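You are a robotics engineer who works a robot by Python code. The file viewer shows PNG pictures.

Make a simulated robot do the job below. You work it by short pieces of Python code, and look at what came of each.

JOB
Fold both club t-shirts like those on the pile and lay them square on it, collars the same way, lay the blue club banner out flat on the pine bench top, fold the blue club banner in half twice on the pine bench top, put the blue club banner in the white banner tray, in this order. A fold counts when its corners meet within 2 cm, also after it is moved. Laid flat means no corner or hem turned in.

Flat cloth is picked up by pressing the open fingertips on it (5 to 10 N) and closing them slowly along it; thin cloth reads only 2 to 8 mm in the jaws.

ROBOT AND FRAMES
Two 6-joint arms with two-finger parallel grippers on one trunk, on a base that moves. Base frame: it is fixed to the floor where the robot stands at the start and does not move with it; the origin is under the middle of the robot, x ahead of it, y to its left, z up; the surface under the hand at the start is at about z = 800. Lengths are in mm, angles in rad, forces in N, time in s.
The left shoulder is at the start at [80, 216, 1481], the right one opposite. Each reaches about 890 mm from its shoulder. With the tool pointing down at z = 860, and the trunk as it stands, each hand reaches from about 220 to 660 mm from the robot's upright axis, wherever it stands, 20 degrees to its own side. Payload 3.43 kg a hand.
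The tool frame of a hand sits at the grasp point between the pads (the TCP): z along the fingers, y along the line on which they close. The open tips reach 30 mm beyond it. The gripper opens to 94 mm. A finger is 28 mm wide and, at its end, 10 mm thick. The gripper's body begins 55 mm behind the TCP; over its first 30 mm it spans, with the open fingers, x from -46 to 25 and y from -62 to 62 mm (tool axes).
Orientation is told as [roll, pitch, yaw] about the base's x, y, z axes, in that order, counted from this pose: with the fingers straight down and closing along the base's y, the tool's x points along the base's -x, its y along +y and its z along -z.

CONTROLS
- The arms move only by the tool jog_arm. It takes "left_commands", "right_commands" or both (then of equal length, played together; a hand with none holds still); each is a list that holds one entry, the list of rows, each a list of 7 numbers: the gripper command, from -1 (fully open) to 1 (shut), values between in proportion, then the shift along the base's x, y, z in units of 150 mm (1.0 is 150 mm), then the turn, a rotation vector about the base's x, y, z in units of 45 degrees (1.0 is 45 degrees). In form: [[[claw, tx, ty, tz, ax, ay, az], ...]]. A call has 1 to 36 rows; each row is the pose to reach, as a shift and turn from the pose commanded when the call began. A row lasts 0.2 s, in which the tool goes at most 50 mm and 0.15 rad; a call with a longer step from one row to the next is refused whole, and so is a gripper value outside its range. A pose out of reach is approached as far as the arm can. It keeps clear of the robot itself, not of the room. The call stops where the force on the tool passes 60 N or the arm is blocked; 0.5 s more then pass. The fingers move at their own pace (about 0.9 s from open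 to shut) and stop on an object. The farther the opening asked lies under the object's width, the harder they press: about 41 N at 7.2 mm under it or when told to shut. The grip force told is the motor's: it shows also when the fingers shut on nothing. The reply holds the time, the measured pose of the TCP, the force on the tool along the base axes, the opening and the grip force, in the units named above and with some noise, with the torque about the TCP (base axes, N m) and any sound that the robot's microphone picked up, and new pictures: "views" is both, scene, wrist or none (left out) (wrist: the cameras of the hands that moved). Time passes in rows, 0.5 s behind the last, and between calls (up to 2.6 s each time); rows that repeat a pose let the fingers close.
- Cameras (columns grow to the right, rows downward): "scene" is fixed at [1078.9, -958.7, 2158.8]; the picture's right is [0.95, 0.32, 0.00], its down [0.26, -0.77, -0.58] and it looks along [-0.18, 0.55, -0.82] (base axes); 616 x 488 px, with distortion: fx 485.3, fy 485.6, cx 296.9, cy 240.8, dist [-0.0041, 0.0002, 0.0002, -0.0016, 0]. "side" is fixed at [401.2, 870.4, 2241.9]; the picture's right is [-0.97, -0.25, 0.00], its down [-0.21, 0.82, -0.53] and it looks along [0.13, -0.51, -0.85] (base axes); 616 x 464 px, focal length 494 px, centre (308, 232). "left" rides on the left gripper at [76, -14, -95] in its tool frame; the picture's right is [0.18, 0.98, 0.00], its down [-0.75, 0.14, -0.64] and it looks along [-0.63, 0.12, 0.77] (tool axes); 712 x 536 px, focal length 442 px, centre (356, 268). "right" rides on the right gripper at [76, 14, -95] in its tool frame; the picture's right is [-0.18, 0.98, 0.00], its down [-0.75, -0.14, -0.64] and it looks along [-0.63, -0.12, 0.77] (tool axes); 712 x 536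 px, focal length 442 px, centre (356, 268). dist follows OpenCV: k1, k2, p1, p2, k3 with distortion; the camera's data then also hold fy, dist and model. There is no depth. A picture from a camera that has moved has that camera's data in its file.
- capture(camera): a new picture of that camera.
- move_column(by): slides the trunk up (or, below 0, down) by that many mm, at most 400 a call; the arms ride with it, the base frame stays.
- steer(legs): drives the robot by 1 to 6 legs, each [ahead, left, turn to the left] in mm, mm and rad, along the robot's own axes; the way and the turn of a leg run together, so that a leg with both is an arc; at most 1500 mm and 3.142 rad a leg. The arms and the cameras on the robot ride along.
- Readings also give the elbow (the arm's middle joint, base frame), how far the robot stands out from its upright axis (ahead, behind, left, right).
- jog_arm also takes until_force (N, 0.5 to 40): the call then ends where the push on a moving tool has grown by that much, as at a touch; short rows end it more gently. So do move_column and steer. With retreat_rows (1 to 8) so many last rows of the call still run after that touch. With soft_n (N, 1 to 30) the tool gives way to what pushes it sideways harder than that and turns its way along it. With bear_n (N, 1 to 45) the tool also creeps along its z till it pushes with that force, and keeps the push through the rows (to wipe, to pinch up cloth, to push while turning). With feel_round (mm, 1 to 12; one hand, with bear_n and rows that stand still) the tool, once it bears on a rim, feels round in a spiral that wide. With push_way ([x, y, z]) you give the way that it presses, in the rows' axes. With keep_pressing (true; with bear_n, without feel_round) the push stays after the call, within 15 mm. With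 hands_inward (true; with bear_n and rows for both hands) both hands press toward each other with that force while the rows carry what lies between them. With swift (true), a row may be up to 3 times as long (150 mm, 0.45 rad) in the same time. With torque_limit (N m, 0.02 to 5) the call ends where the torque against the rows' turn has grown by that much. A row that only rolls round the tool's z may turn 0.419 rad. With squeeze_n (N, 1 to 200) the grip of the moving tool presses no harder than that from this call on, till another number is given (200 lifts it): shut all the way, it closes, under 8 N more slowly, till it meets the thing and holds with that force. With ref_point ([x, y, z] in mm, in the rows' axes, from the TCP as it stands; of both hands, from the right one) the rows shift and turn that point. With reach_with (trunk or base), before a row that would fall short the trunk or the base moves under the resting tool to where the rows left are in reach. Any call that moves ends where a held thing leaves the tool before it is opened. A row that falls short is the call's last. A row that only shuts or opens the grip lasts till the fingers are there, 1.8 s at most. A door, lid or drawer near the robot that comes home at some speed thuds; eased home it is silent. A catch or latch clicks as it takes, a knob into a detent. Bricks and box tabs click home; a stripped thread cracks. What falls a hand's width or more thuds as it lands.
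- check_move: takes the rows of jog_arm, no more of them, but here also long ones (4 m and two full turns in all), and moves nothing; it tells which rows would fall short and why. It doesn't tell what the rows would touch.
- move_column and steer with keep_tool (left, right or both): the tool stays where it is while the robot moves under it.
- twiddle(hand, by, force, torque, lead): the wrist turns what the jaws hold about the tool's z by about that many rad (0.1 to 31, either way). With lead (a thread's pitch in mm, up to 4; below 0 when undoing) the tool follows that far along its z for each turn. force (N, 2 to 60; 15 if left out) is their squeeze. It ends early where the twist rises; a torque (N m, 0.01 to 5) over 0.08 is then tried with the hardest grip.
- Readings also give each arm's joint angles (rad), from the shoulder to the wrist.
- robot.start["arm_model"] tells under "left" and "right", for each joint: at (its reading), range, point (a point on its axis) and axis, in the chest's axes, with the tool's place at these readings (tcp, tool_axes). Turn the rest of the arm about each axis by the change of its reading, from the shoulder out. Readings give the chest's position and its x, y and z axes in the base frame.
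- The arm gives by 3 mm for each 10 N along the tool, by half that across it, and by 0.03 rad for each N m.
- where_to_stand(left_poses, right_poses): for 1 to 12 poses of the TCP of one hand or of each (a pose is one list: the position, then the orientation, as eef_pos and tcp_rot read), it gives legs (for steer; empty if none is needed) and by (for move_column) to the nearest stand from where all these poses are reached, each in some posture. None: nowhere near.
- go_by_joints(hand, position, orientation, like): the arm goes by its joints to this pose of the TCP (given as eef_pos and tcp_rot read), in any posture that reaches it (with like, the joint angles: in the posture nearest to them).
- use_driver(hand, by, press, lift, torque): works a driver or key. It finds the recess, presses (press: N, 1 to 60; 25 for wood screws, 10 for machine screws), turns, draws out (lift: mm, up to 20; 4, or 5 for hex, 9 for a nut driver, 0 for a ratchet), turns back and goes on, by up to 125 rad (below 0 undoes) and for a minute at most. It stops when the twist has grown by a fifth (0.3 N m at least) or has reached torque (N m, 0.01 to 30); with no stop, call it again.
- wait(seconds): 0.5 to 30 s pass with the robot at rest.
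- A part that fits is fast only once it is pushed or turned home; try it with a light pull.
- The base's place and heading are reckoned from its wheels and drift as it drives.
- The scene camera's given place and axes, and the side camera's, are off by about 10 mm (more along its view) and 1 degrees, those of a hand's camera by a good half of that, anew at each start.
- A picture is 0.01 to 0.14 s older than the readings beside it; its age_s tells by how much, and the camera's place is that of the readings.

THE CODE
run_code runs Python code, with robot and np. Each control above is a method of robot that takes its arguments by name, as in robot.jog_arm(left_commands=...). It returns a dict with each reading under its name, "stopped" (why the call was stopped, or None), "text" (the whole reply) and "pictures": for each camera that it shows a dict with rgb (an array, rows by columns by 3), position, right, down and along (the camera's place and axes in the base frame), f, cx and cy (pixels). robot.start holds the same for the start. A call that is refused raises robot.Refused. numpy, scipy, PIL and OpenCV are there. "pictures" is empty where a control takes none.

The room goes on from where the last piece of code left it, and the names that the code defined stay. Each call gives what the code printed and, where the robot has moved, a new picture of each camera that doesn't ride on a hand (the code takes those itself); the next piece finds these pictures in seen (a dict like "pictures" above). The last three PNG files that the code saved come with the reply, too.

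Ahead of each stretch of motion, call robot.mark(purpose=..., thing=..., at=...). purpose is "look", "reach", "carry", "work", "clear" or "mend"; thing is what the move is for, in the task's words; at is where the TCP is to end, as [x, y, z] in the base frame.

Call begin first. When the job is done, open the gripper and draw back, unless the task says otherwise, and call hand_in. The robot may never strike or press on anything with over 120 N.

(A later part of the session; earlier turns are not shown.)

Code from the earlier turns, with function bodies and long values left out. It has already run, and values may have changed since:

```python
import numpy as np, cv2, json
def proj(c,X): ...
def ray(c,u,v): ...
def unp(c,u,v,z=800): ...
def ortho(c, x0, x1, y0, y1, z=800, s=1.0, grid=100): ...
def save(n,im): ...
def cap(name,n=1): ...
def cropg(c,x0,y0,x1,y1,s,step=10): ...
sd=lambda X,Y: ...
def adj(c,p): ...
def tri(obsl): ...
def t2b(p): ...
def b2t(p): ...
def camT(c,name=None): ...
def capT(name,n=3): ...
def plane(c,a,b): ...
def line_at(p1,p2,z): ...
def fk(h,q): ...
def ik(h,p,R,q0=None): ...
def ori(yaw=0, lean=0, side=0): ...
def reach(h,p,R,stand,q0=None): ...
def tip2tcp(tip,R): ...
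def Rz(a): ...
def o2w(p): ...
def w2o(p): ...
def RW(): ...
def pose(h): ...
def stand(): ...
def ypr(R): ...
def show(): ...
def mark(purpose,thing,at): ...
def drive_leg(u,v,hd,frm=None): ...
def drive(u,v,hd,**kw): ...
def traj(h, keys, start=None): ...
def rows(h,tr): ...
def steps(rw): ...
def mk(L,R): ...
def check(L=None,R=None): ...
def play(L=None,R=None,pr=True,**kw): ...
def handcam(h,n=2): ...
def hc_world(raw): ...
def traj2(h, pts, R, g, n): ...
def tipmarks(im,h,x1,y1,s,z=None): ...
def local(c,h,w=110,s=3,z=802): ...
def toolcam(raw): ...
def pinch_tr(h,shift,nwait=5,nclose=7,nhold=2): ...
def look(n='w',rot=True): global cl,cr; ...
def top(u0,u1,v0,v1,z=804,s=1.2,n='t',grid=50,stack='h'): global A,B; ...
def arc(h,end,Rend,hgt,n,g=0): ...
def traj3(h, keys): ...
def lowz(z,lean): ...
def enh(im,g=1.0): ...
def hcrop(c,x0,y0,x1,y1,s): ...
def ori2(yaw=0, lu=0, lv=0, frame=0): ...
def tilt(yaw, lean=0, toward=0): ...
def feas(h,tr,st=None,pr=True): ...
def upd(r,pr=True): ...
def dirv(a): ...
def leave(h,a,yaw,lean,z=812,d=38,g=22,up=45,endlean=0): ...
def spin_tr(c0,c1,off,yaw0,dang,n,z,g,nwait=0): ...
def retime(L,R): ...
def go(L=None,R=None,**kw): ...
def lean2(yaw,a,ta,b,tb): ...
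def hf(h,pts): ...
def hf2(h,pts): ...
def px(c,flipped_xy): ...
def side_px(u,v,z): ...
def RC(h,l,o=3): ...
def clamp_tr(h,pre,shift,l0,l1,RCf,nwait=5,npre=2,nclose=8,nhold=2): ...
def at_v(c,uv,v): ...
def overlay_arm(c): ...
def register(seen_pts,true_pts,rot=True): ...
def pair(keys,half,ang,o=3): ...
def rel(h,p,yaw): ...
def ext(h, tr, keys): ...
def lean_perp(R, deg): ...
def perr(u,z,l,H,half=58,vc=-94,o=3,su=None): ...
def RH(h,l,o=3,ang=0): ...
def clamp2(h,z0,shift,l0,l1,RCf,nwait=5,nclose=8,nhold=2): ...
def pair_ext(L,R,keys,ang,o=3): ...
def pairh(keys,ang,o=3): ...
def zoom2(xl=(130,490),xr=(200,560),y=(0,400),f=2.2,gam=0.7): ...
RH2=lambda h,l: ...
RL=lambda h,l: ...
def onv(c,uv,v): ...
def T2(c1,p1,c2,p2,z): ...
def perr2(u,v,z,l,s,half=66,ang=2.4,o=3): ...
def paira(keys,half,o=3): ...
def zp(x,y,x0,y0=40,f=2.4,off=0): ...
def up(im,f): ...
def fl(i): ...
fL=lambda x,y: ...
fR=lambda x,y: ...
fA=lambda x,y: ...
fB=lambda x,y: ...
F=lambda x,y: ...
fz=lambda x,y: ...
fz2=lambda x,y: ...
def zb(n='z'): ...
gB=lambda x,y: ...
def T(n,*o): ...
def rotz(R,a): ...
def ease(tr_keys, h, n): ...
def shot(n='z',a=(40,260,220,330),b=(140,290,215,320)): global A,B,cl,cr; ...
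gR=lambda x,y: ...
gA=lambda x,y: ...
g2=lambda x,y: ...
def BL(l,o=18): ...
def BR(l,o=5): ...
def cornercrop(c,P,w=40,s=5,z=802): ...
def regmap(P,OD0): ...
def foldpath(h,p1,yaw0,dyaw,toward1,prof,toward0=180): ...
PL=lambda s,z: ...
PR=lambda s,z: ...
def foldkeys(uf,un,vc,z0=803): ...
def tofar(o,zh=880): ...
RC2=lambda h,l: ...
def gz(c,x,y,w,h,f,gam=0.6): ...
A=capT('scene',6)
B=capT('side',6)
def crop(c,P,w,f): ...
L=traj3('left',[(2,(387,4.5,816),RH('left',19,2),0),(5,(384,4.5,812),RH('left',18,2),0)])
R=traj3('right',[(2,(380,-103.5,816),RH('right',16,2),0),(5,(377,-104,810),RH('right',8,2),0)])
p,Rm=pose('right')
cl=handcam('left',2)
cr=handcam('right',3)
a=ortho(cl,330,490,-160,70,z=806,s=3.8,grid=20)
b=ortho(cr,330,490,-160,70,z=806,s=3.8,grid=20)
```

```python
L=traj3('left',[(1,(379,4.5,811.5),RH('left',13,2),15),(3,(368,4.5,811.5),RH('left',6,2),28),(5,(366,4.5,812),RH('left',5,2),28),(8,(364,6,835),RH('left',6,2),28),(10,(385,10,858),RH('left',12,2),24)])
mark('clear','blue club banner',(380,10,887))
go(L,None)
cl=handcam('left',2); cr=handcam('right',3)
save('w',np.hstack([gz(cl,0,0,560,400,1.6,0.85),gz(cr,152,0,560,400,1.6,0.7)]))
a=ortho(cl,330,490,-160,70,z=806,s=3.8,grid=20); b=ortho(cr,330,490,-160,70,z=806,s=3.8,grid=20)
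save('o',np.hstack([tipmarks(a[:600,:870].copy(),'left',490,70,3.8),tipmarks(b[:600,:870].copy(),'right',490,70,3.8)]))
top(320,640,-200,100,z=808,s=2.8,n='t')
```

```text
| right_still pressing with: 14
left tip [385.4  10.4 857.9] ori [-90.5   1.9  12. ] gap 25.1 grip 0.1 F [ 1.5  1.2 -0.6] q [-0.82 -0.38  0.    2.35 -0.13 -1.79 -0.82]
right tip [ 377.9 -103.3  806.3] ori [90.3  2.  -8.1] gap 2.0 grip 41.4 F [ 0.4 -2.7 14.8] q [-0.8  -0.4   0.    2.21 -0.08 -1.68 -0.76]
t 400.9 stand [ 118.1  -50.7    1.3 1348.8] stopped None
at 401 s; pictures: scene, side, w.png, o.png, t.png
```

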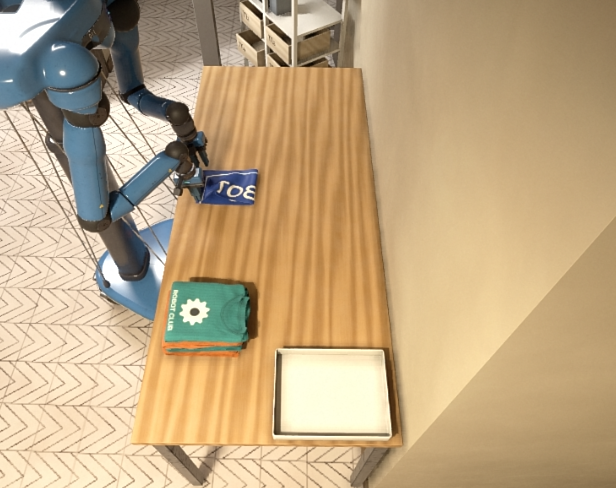

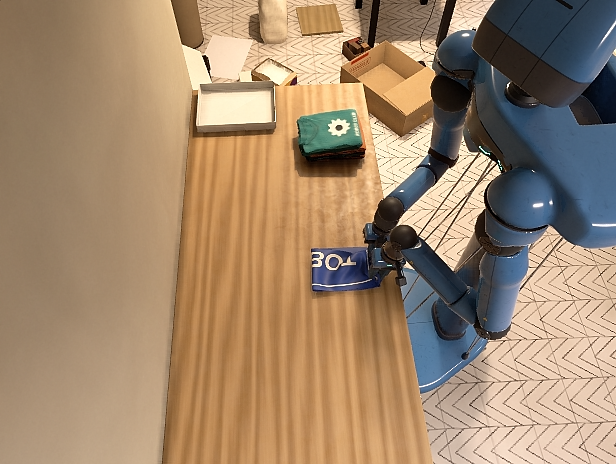

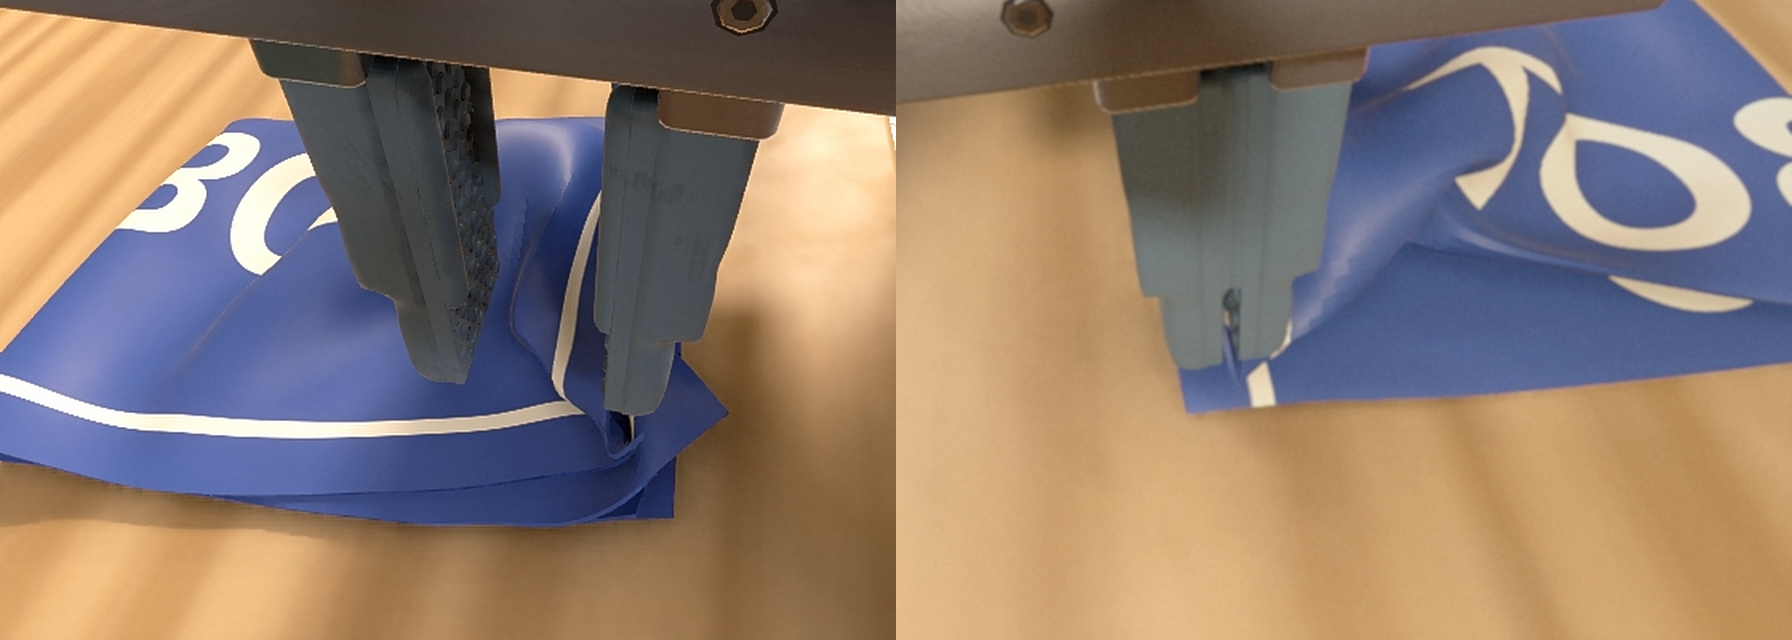

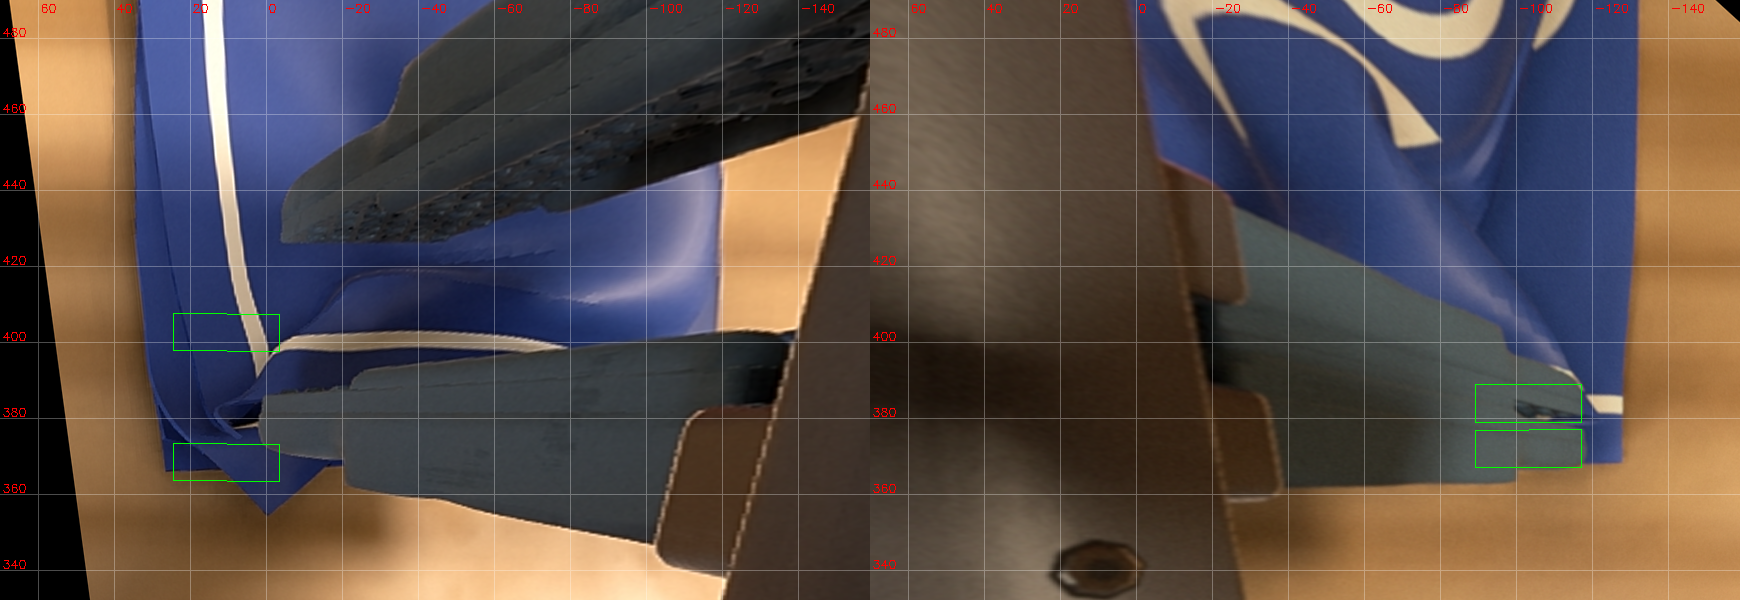

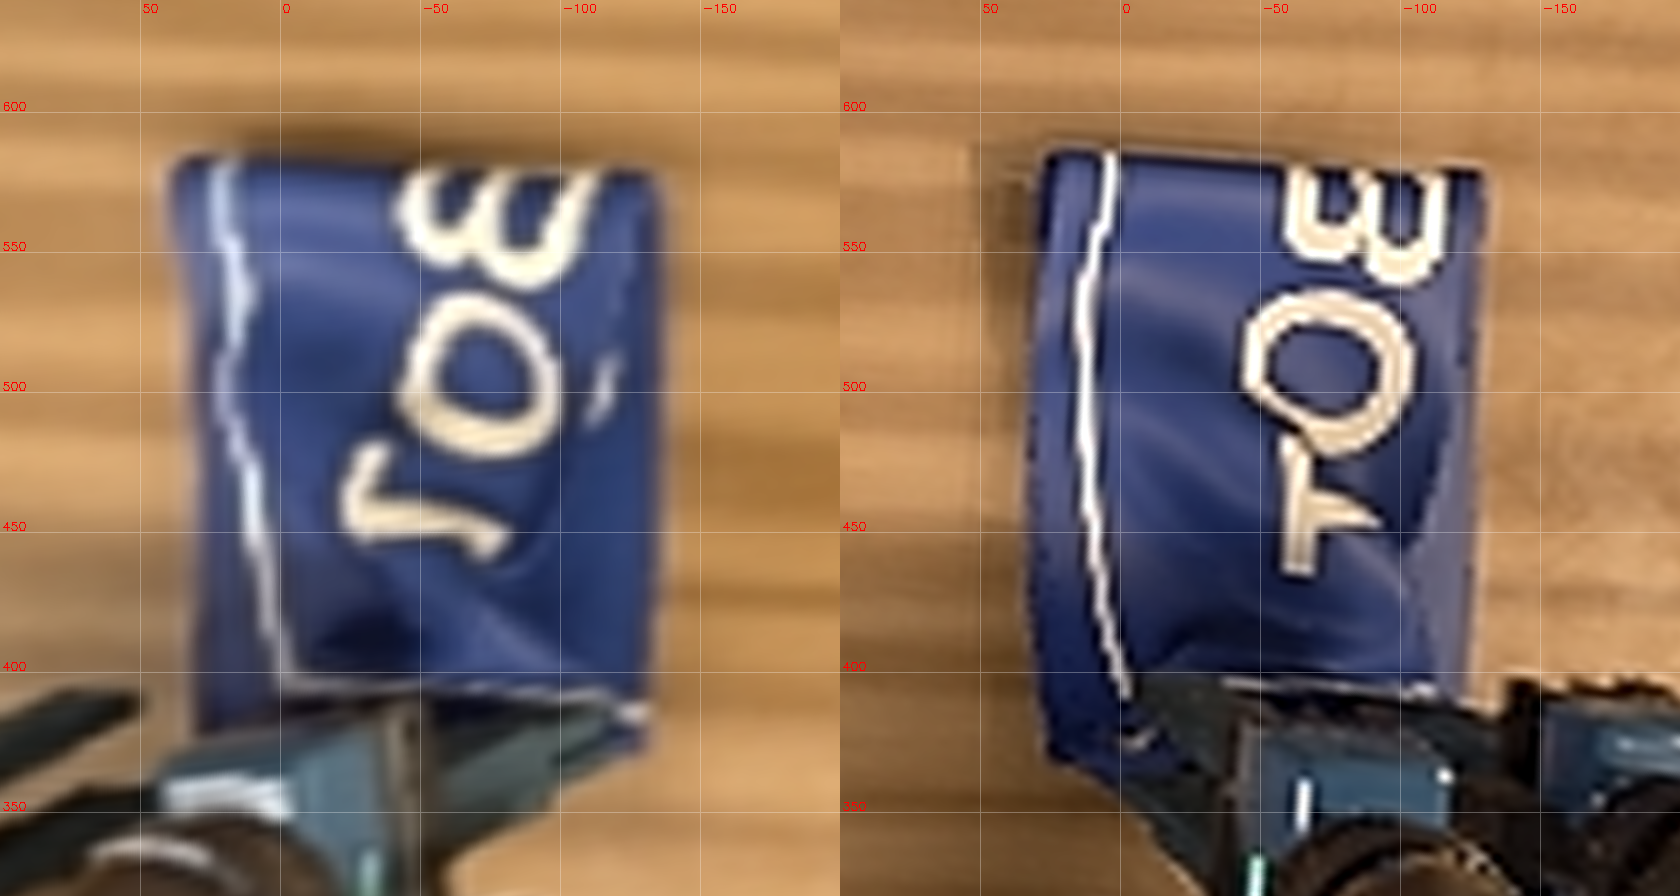

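```python
cl=handcam('left',4)
save('w',gz(cl,290,130,200,210,5,0.7))
cl_rel=cl
```

```text
at 401 s; pictures: w.png
```

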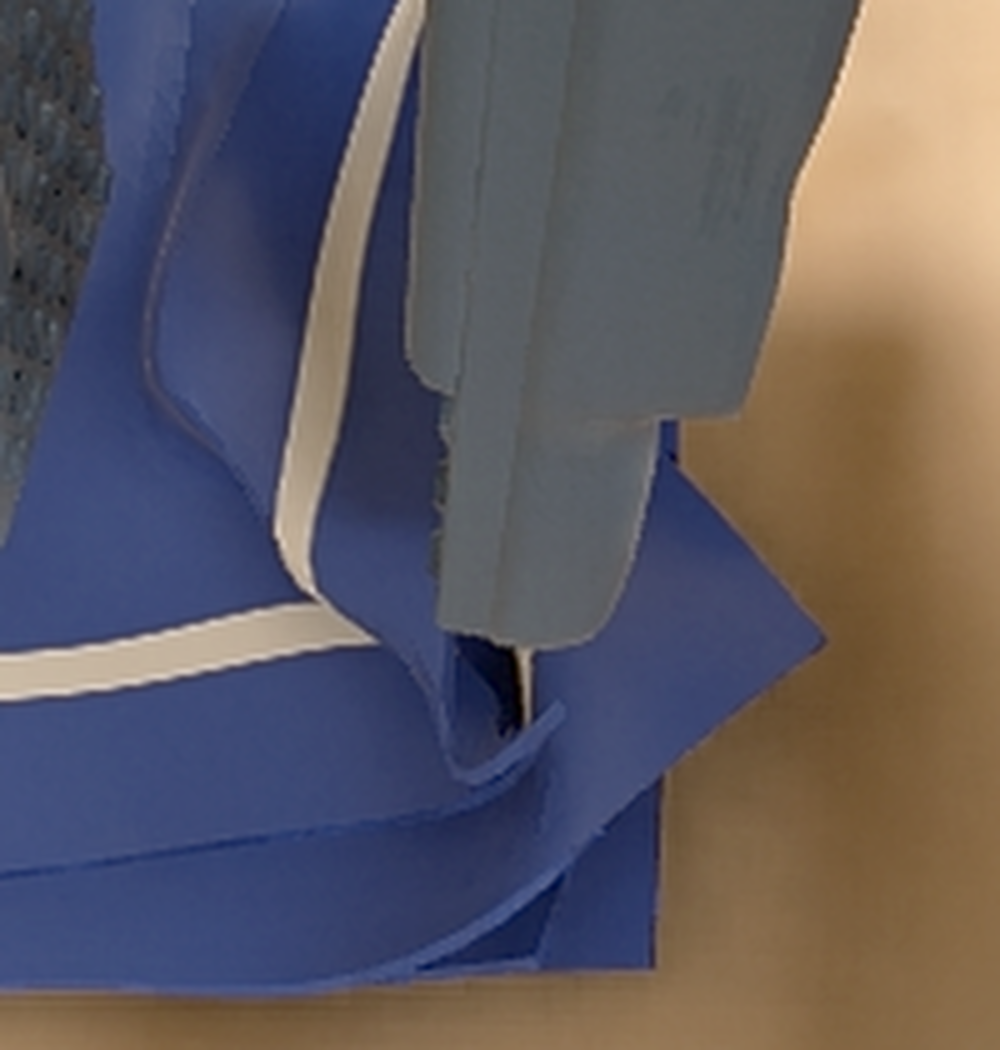

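```python
L=traj3('left',[(3,(455,12,866),RH('left',11,2),20),(6,(518,-18,862),RH('left',3,1),14),(9,(531,-92,840),RH('left',0,0),14),(12,(531,-108,812),RH('left',0,0),14)])
mark('mend','blue club banner',(531,-108,842))
go(L,None)
cl=handcam('left',2); cr=handcam('right',3)
save('w',np.hstack([gz(cl,0,0,712,400,1.25,0.85),gz(cr,0,0,712,400,1.25,0.7)]))
top(320,640,-200,100,z=808,s=2.8,n='t')
```

```text
| right_still pressing with: 14
left tip [ 530.5 -108.4  812. ] ori [-89.8   0.3   0.3] gap 14.2 grip 0.0 F [ 1.2 -0.8  1.1] q [-0.7   0.22  0.    1.6   0.   -1.82 -0.89]
right tip [ 377.9 -103.3  806.3] ori [90.3  2.  -8.1] gap 2.0 grip 41.1 F [ 0.5 -2.5 14.8] q [-0.8  -0.4   0.    2.21 -0.08 -1.68 -0.76]
t 403.7 stand [ 118.1  -50.7    1.3 1348.8] stopped None
at 404 s; pictures: scene, side, w.png, t.png
```

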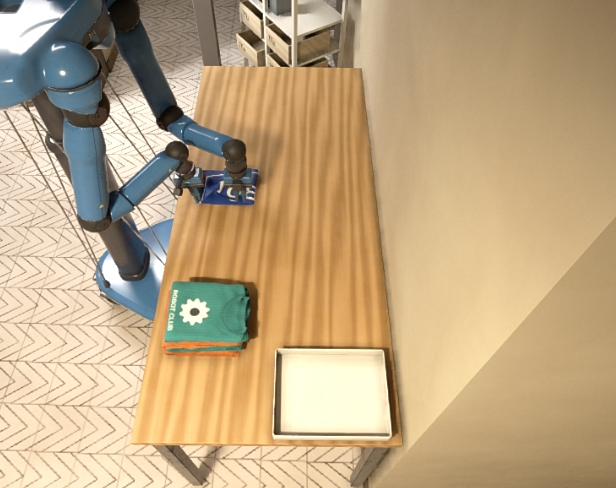

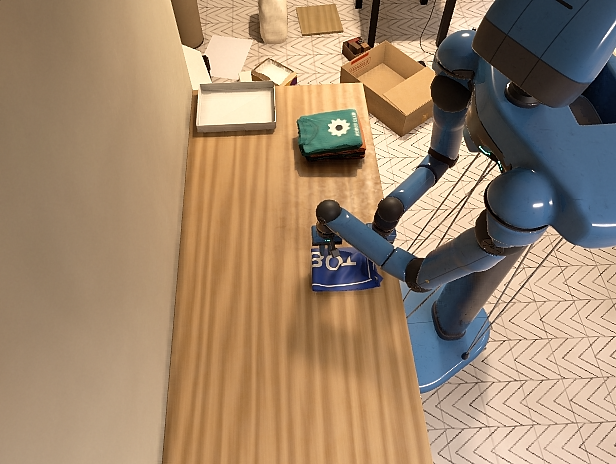

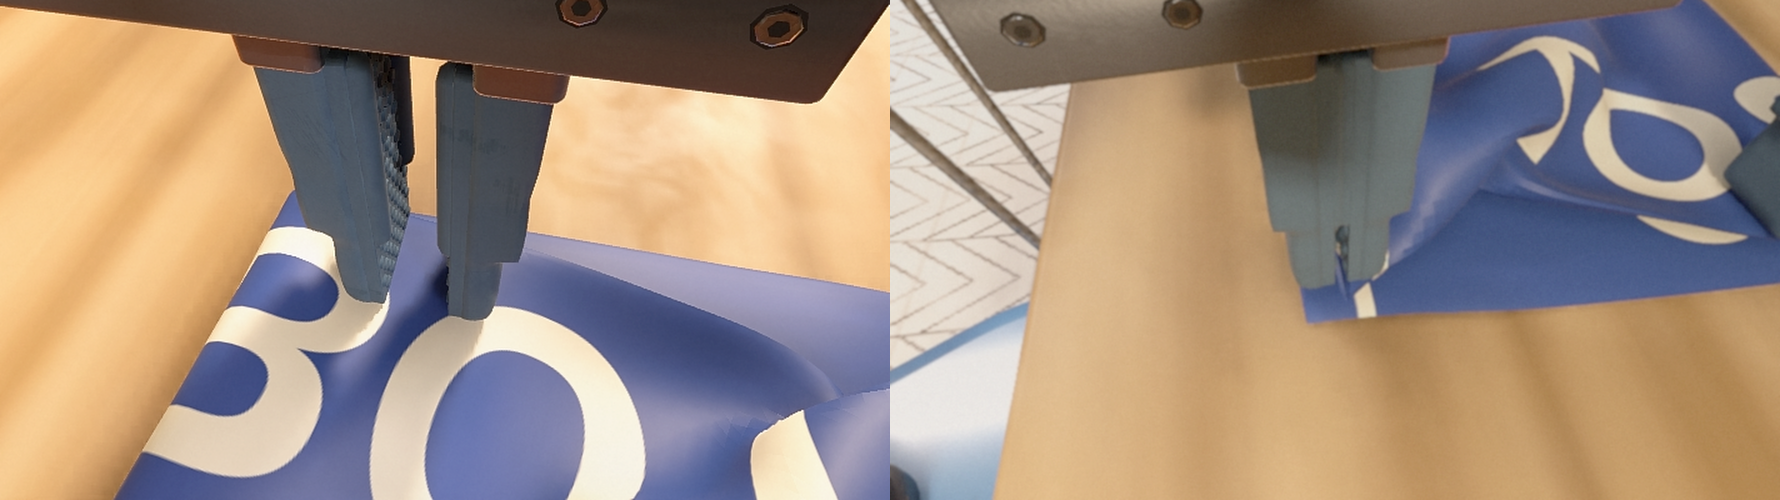

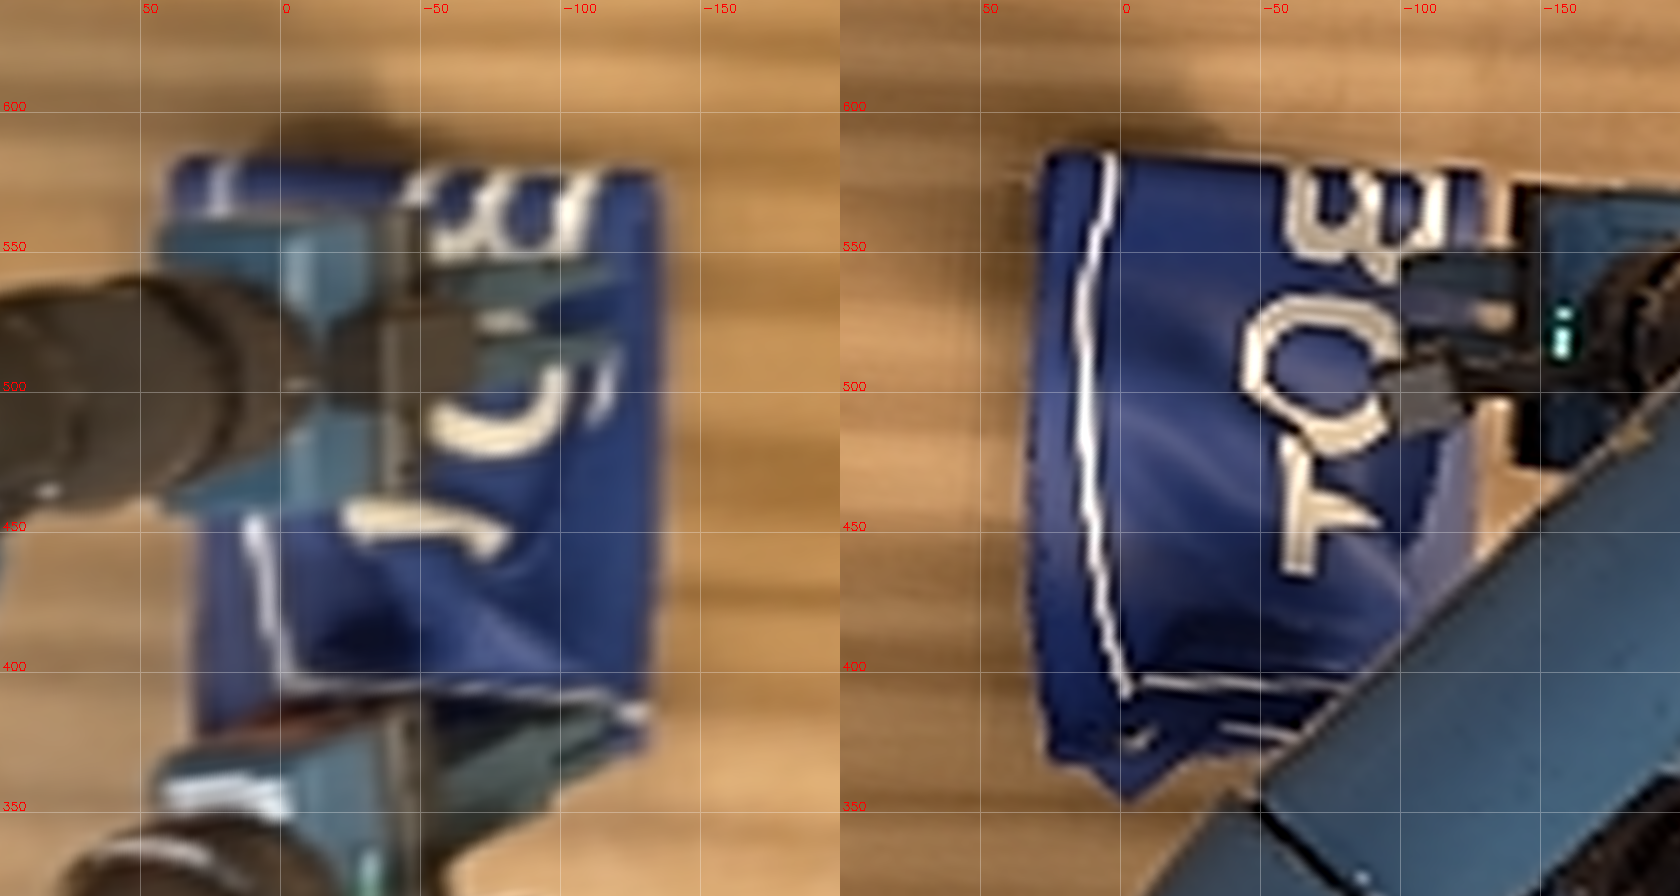

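```python
Rv=RH('left',0,0)
L=[(np.array([531,-108,807.5]),Rv,14)]*4+[(np.array([531+24*s,-108-3*s,807.5]),Rv,14) for s in np.arange(1,7)/6]
mark('mend','blue club banner',(555,-111,837))
go(L,None,bear_n=3)
cl=handcam('left',2); cr=handcam('right',3)
save('w',np.hstack([gz(cl,0,0,712,400,1.25,0.85),gz(cr,0,0,712,400,1.25,0.7)]))
top(320,640,-200,100,z=808,s=2.8,n='t')
```

```text
| right_still pressing with: 14
left tip [ 555.  -111.3  804.3] ori [-89.9  -0.2  -0.2] gap 13.9 grip 0.1 F [0.6 1.4 2.8] q [-0.67  0.29  0.    1.48  0.   -1.78 -0.92]
right tip [ 377.9 -103.3  806.3] ori [90.3  2.1 -8.1] gap 2.0 grip 41.2 F [ 0.8 -2.1 14.6] q [-0.8  -0.4   0.    2.21 -0.08 -1.68 -0.76]
t 406.1 stand [ 118.1  -50.7    1.3 1348.8] stopped None
at 406 s; pictures: scene, side, w.png, t.png
```

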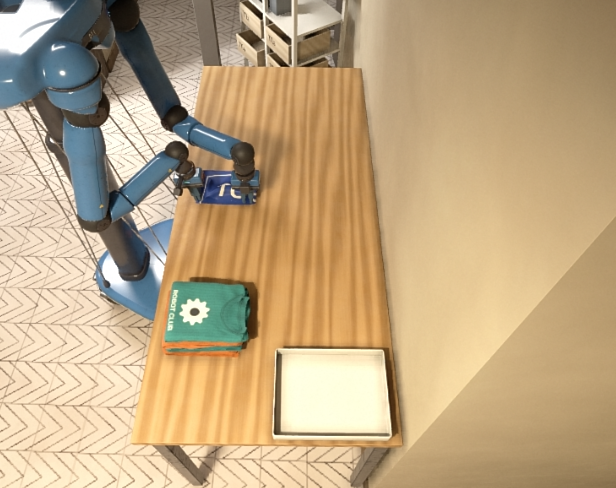

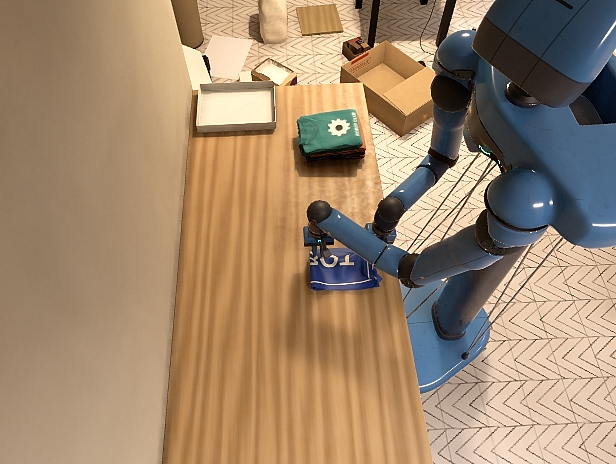

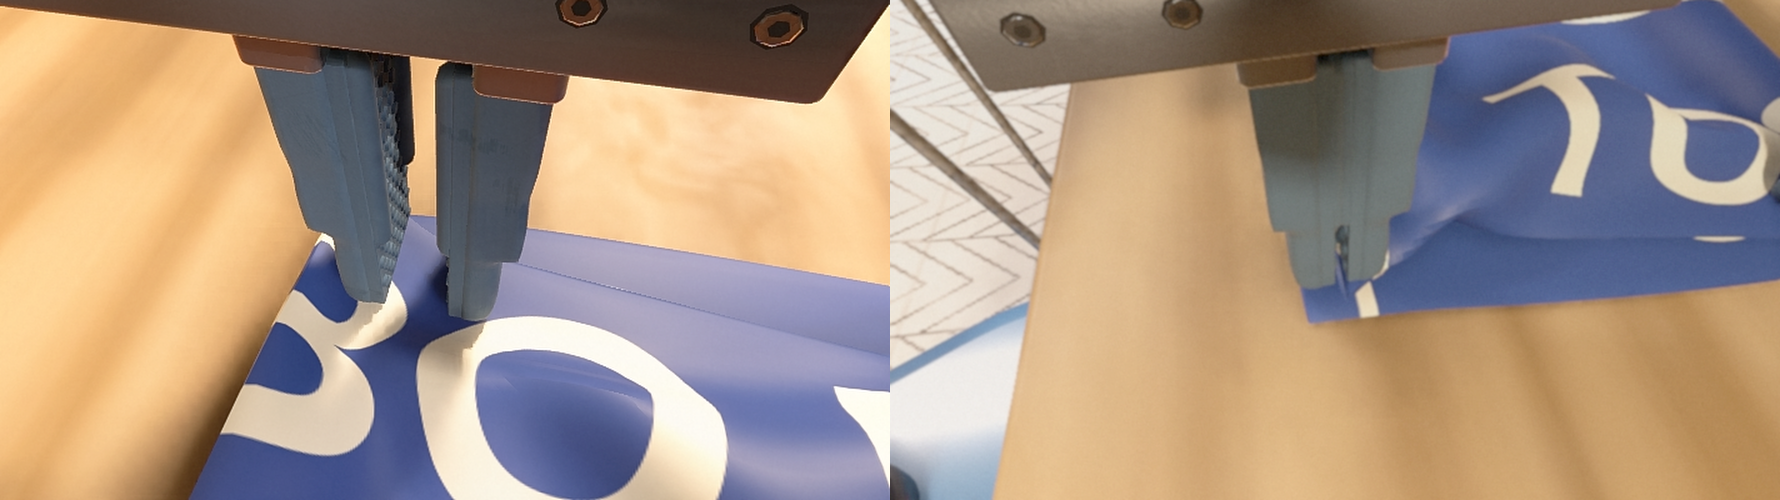

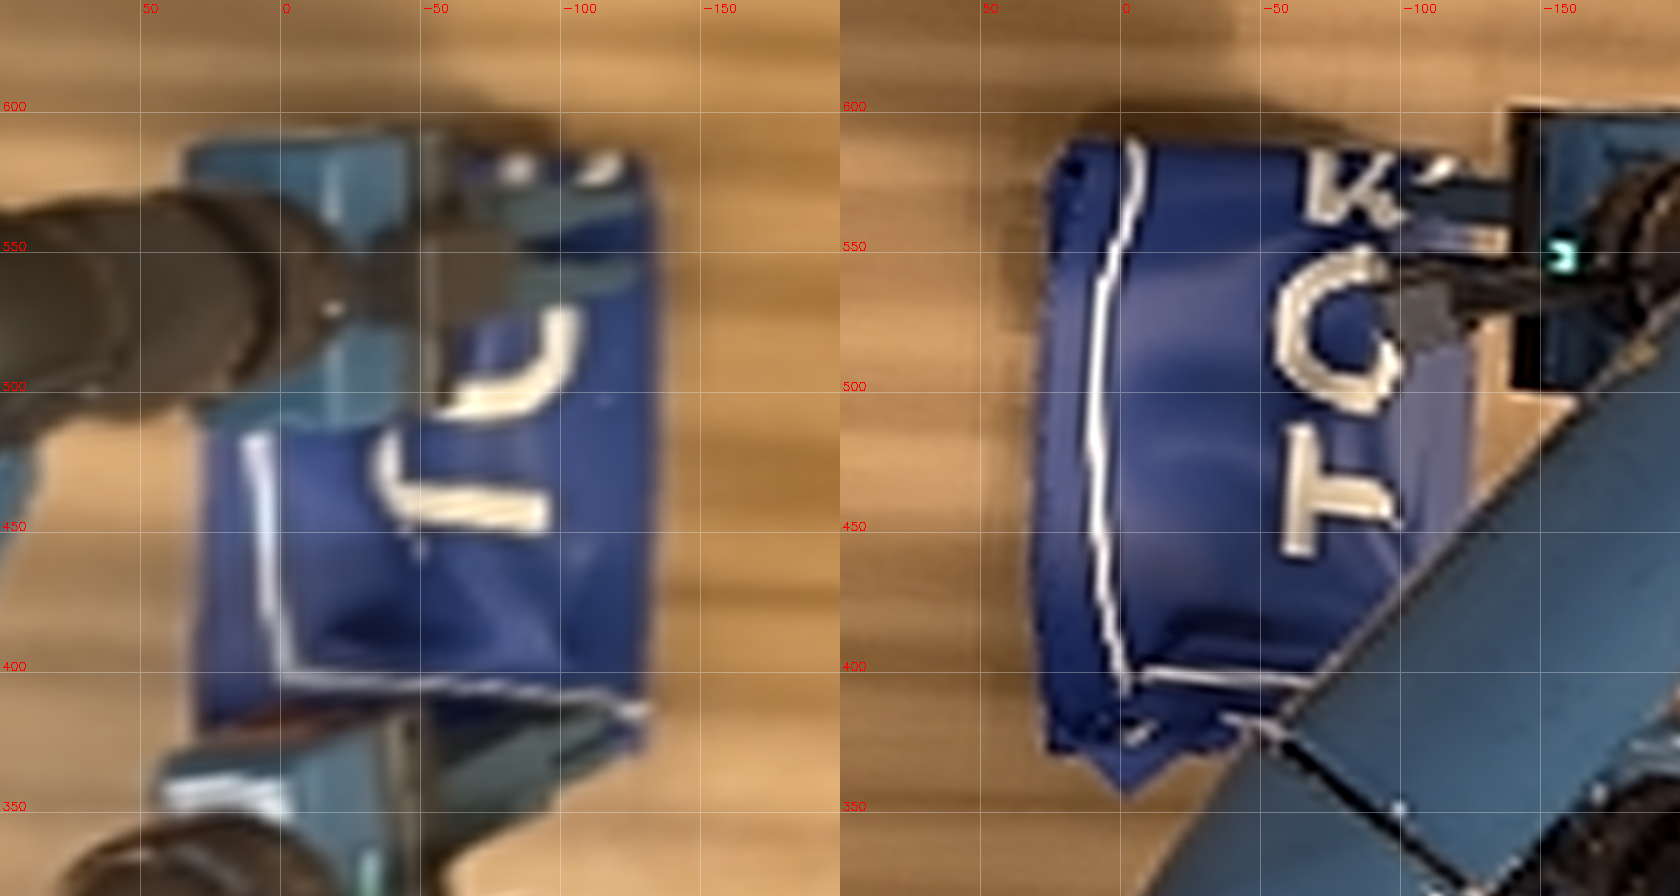

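```python
p,_=pose('left')
L=[(np.array([555+30*s,-111.3-2*s,p[2]+1]),Rv,14) for s in np.arange(1,8)/7]
go(L,None,bear_n=3)
cl=handcam('left',2); cr=handcam('right',3)
save('w',np.hstack([gz(cl,0,0,712,400,1.25,0.85),gz(cr,0,0,712,400,1.25,0.7)]))
top(320,640,-200,100,z=808,s=2.8,n='t')
```

```text
| right_still pressing with: 14
left tip [ 585.  -112.3  803.1] ori [-89.8   0.2  -0.3] gap 14.2 grip 1.0 F [ 1.5 -0.5  3.8] q [-0.64  0.36  0.    1.37  0.01 -1.74 -0.96]
right tip [ 377.9 -103.3  806.3] ori [90.2  2.  -8.2] gap 2.0 grip 40.9 F [ 1.  -2.3 14.3] q [-0.8  -0.4   0.    2.21 -0.08 -1.68 -0.76]
t 408.1 stand [ 118.1  -50.7    1.3 1348.8] stopped None
at 408 s; pictures: scene, side, w.png, t.png
```

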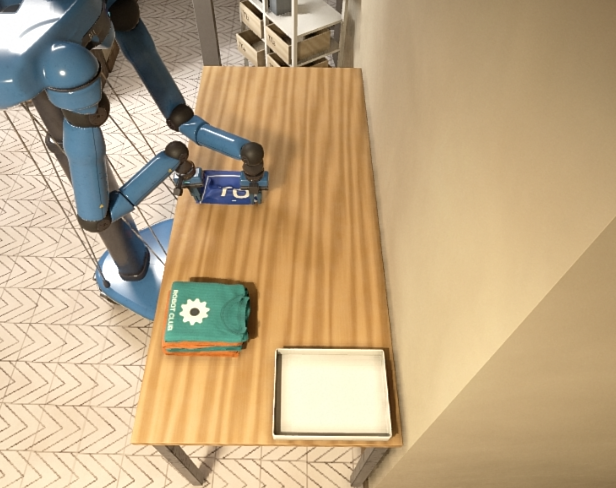

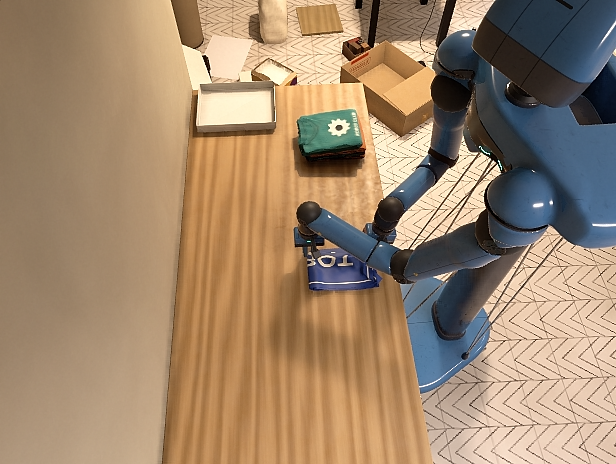

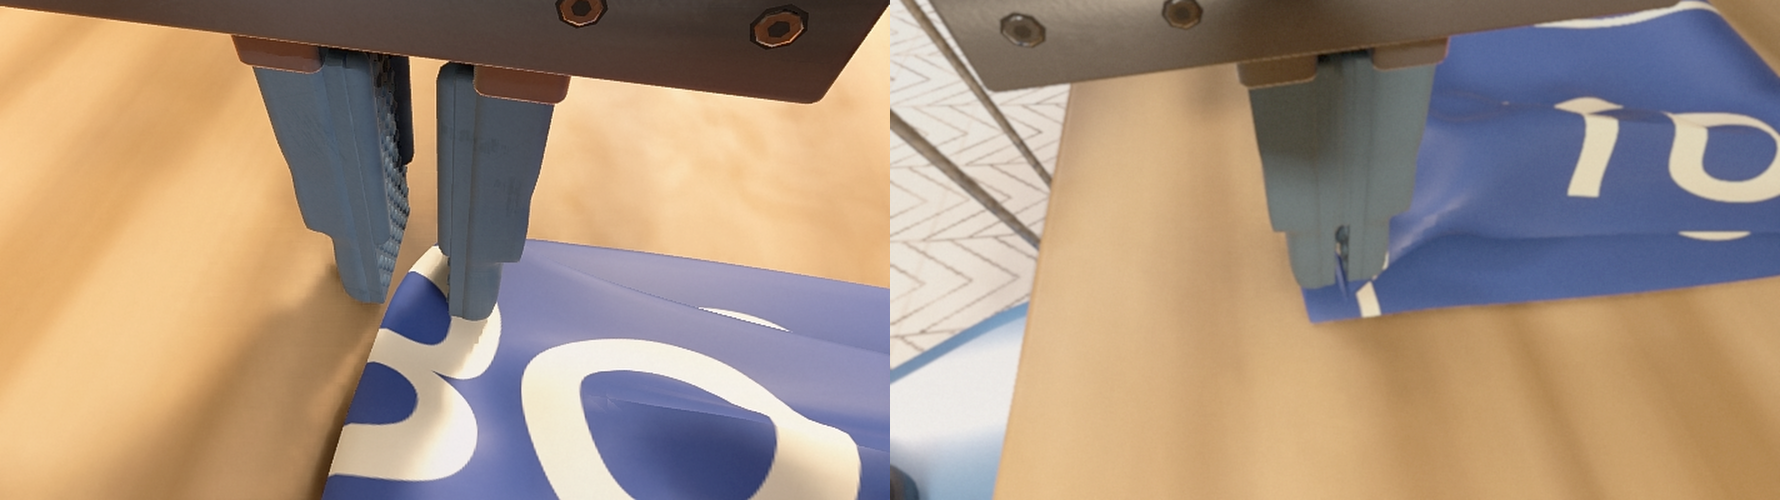

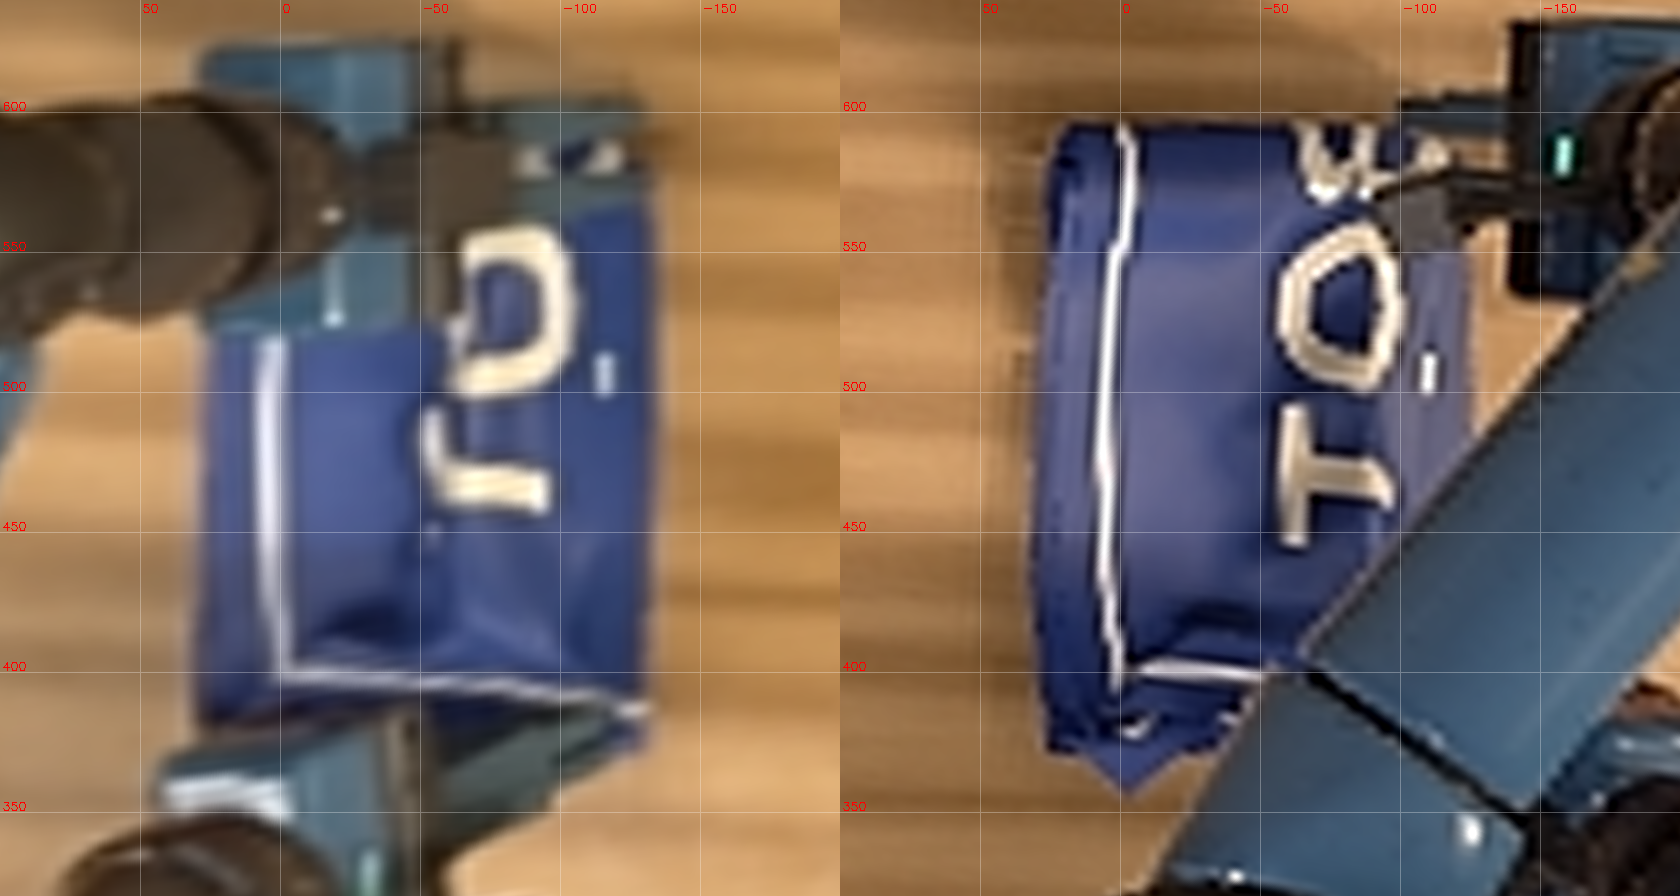

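```python
dz=5
R=traj3('right',[(1,(377,-103.5,810.5+dz),RH('right',7,2),0),(2,(372,-103.5,810.5+dz),RH('right',5,2),15),(4,(362,-103.5,810+dz),RH('right',4,2),26),(7,(346,-103.5,809.5+dz),RH('right',3,2),26),(10,(345,-106,838+dz),RH('right',5,2),30)])
mark('clear','blue club banner',(343,-106,868))
go(None,R)
cl=handcam('left',2); cr=handcam('right',3)
save('w',np.hstack([gz(cl,0,0,712,400,1.25,0.85),gz(cr,0,0,712,400,1.25,0.7)]))
b=ortho(cr,330,490,-160,70,z=806,s=5,grid=20)
save('o',b)
top(320,640,-200,100,z=808,s=2.8,n='t')
```

```text
left tip [ 585.7 -112.3  803. ] ori [-89.9   0.3  -0.3] gap 14.2 grip 0.5 F [ 3.  -0.5  3.9] q [-0.64  0.36  0.    1.37  0.01 -1.74 -0.96]
right tip [ 344.3 -107.   838.4] ori [90.5  2.  -4.9] gap 30.0 grip 0.1 F [ 0.1  0.2 -1.8] q [-0.86 -0.44  0.    2.34 -0.04 -1.82 -0.7 ]
t 410.6 stand [ 118.1  -50.7    1.3 1348.8] stopped None
at 411 s; pictures: scene, side, w.png, o.png, t.png
```

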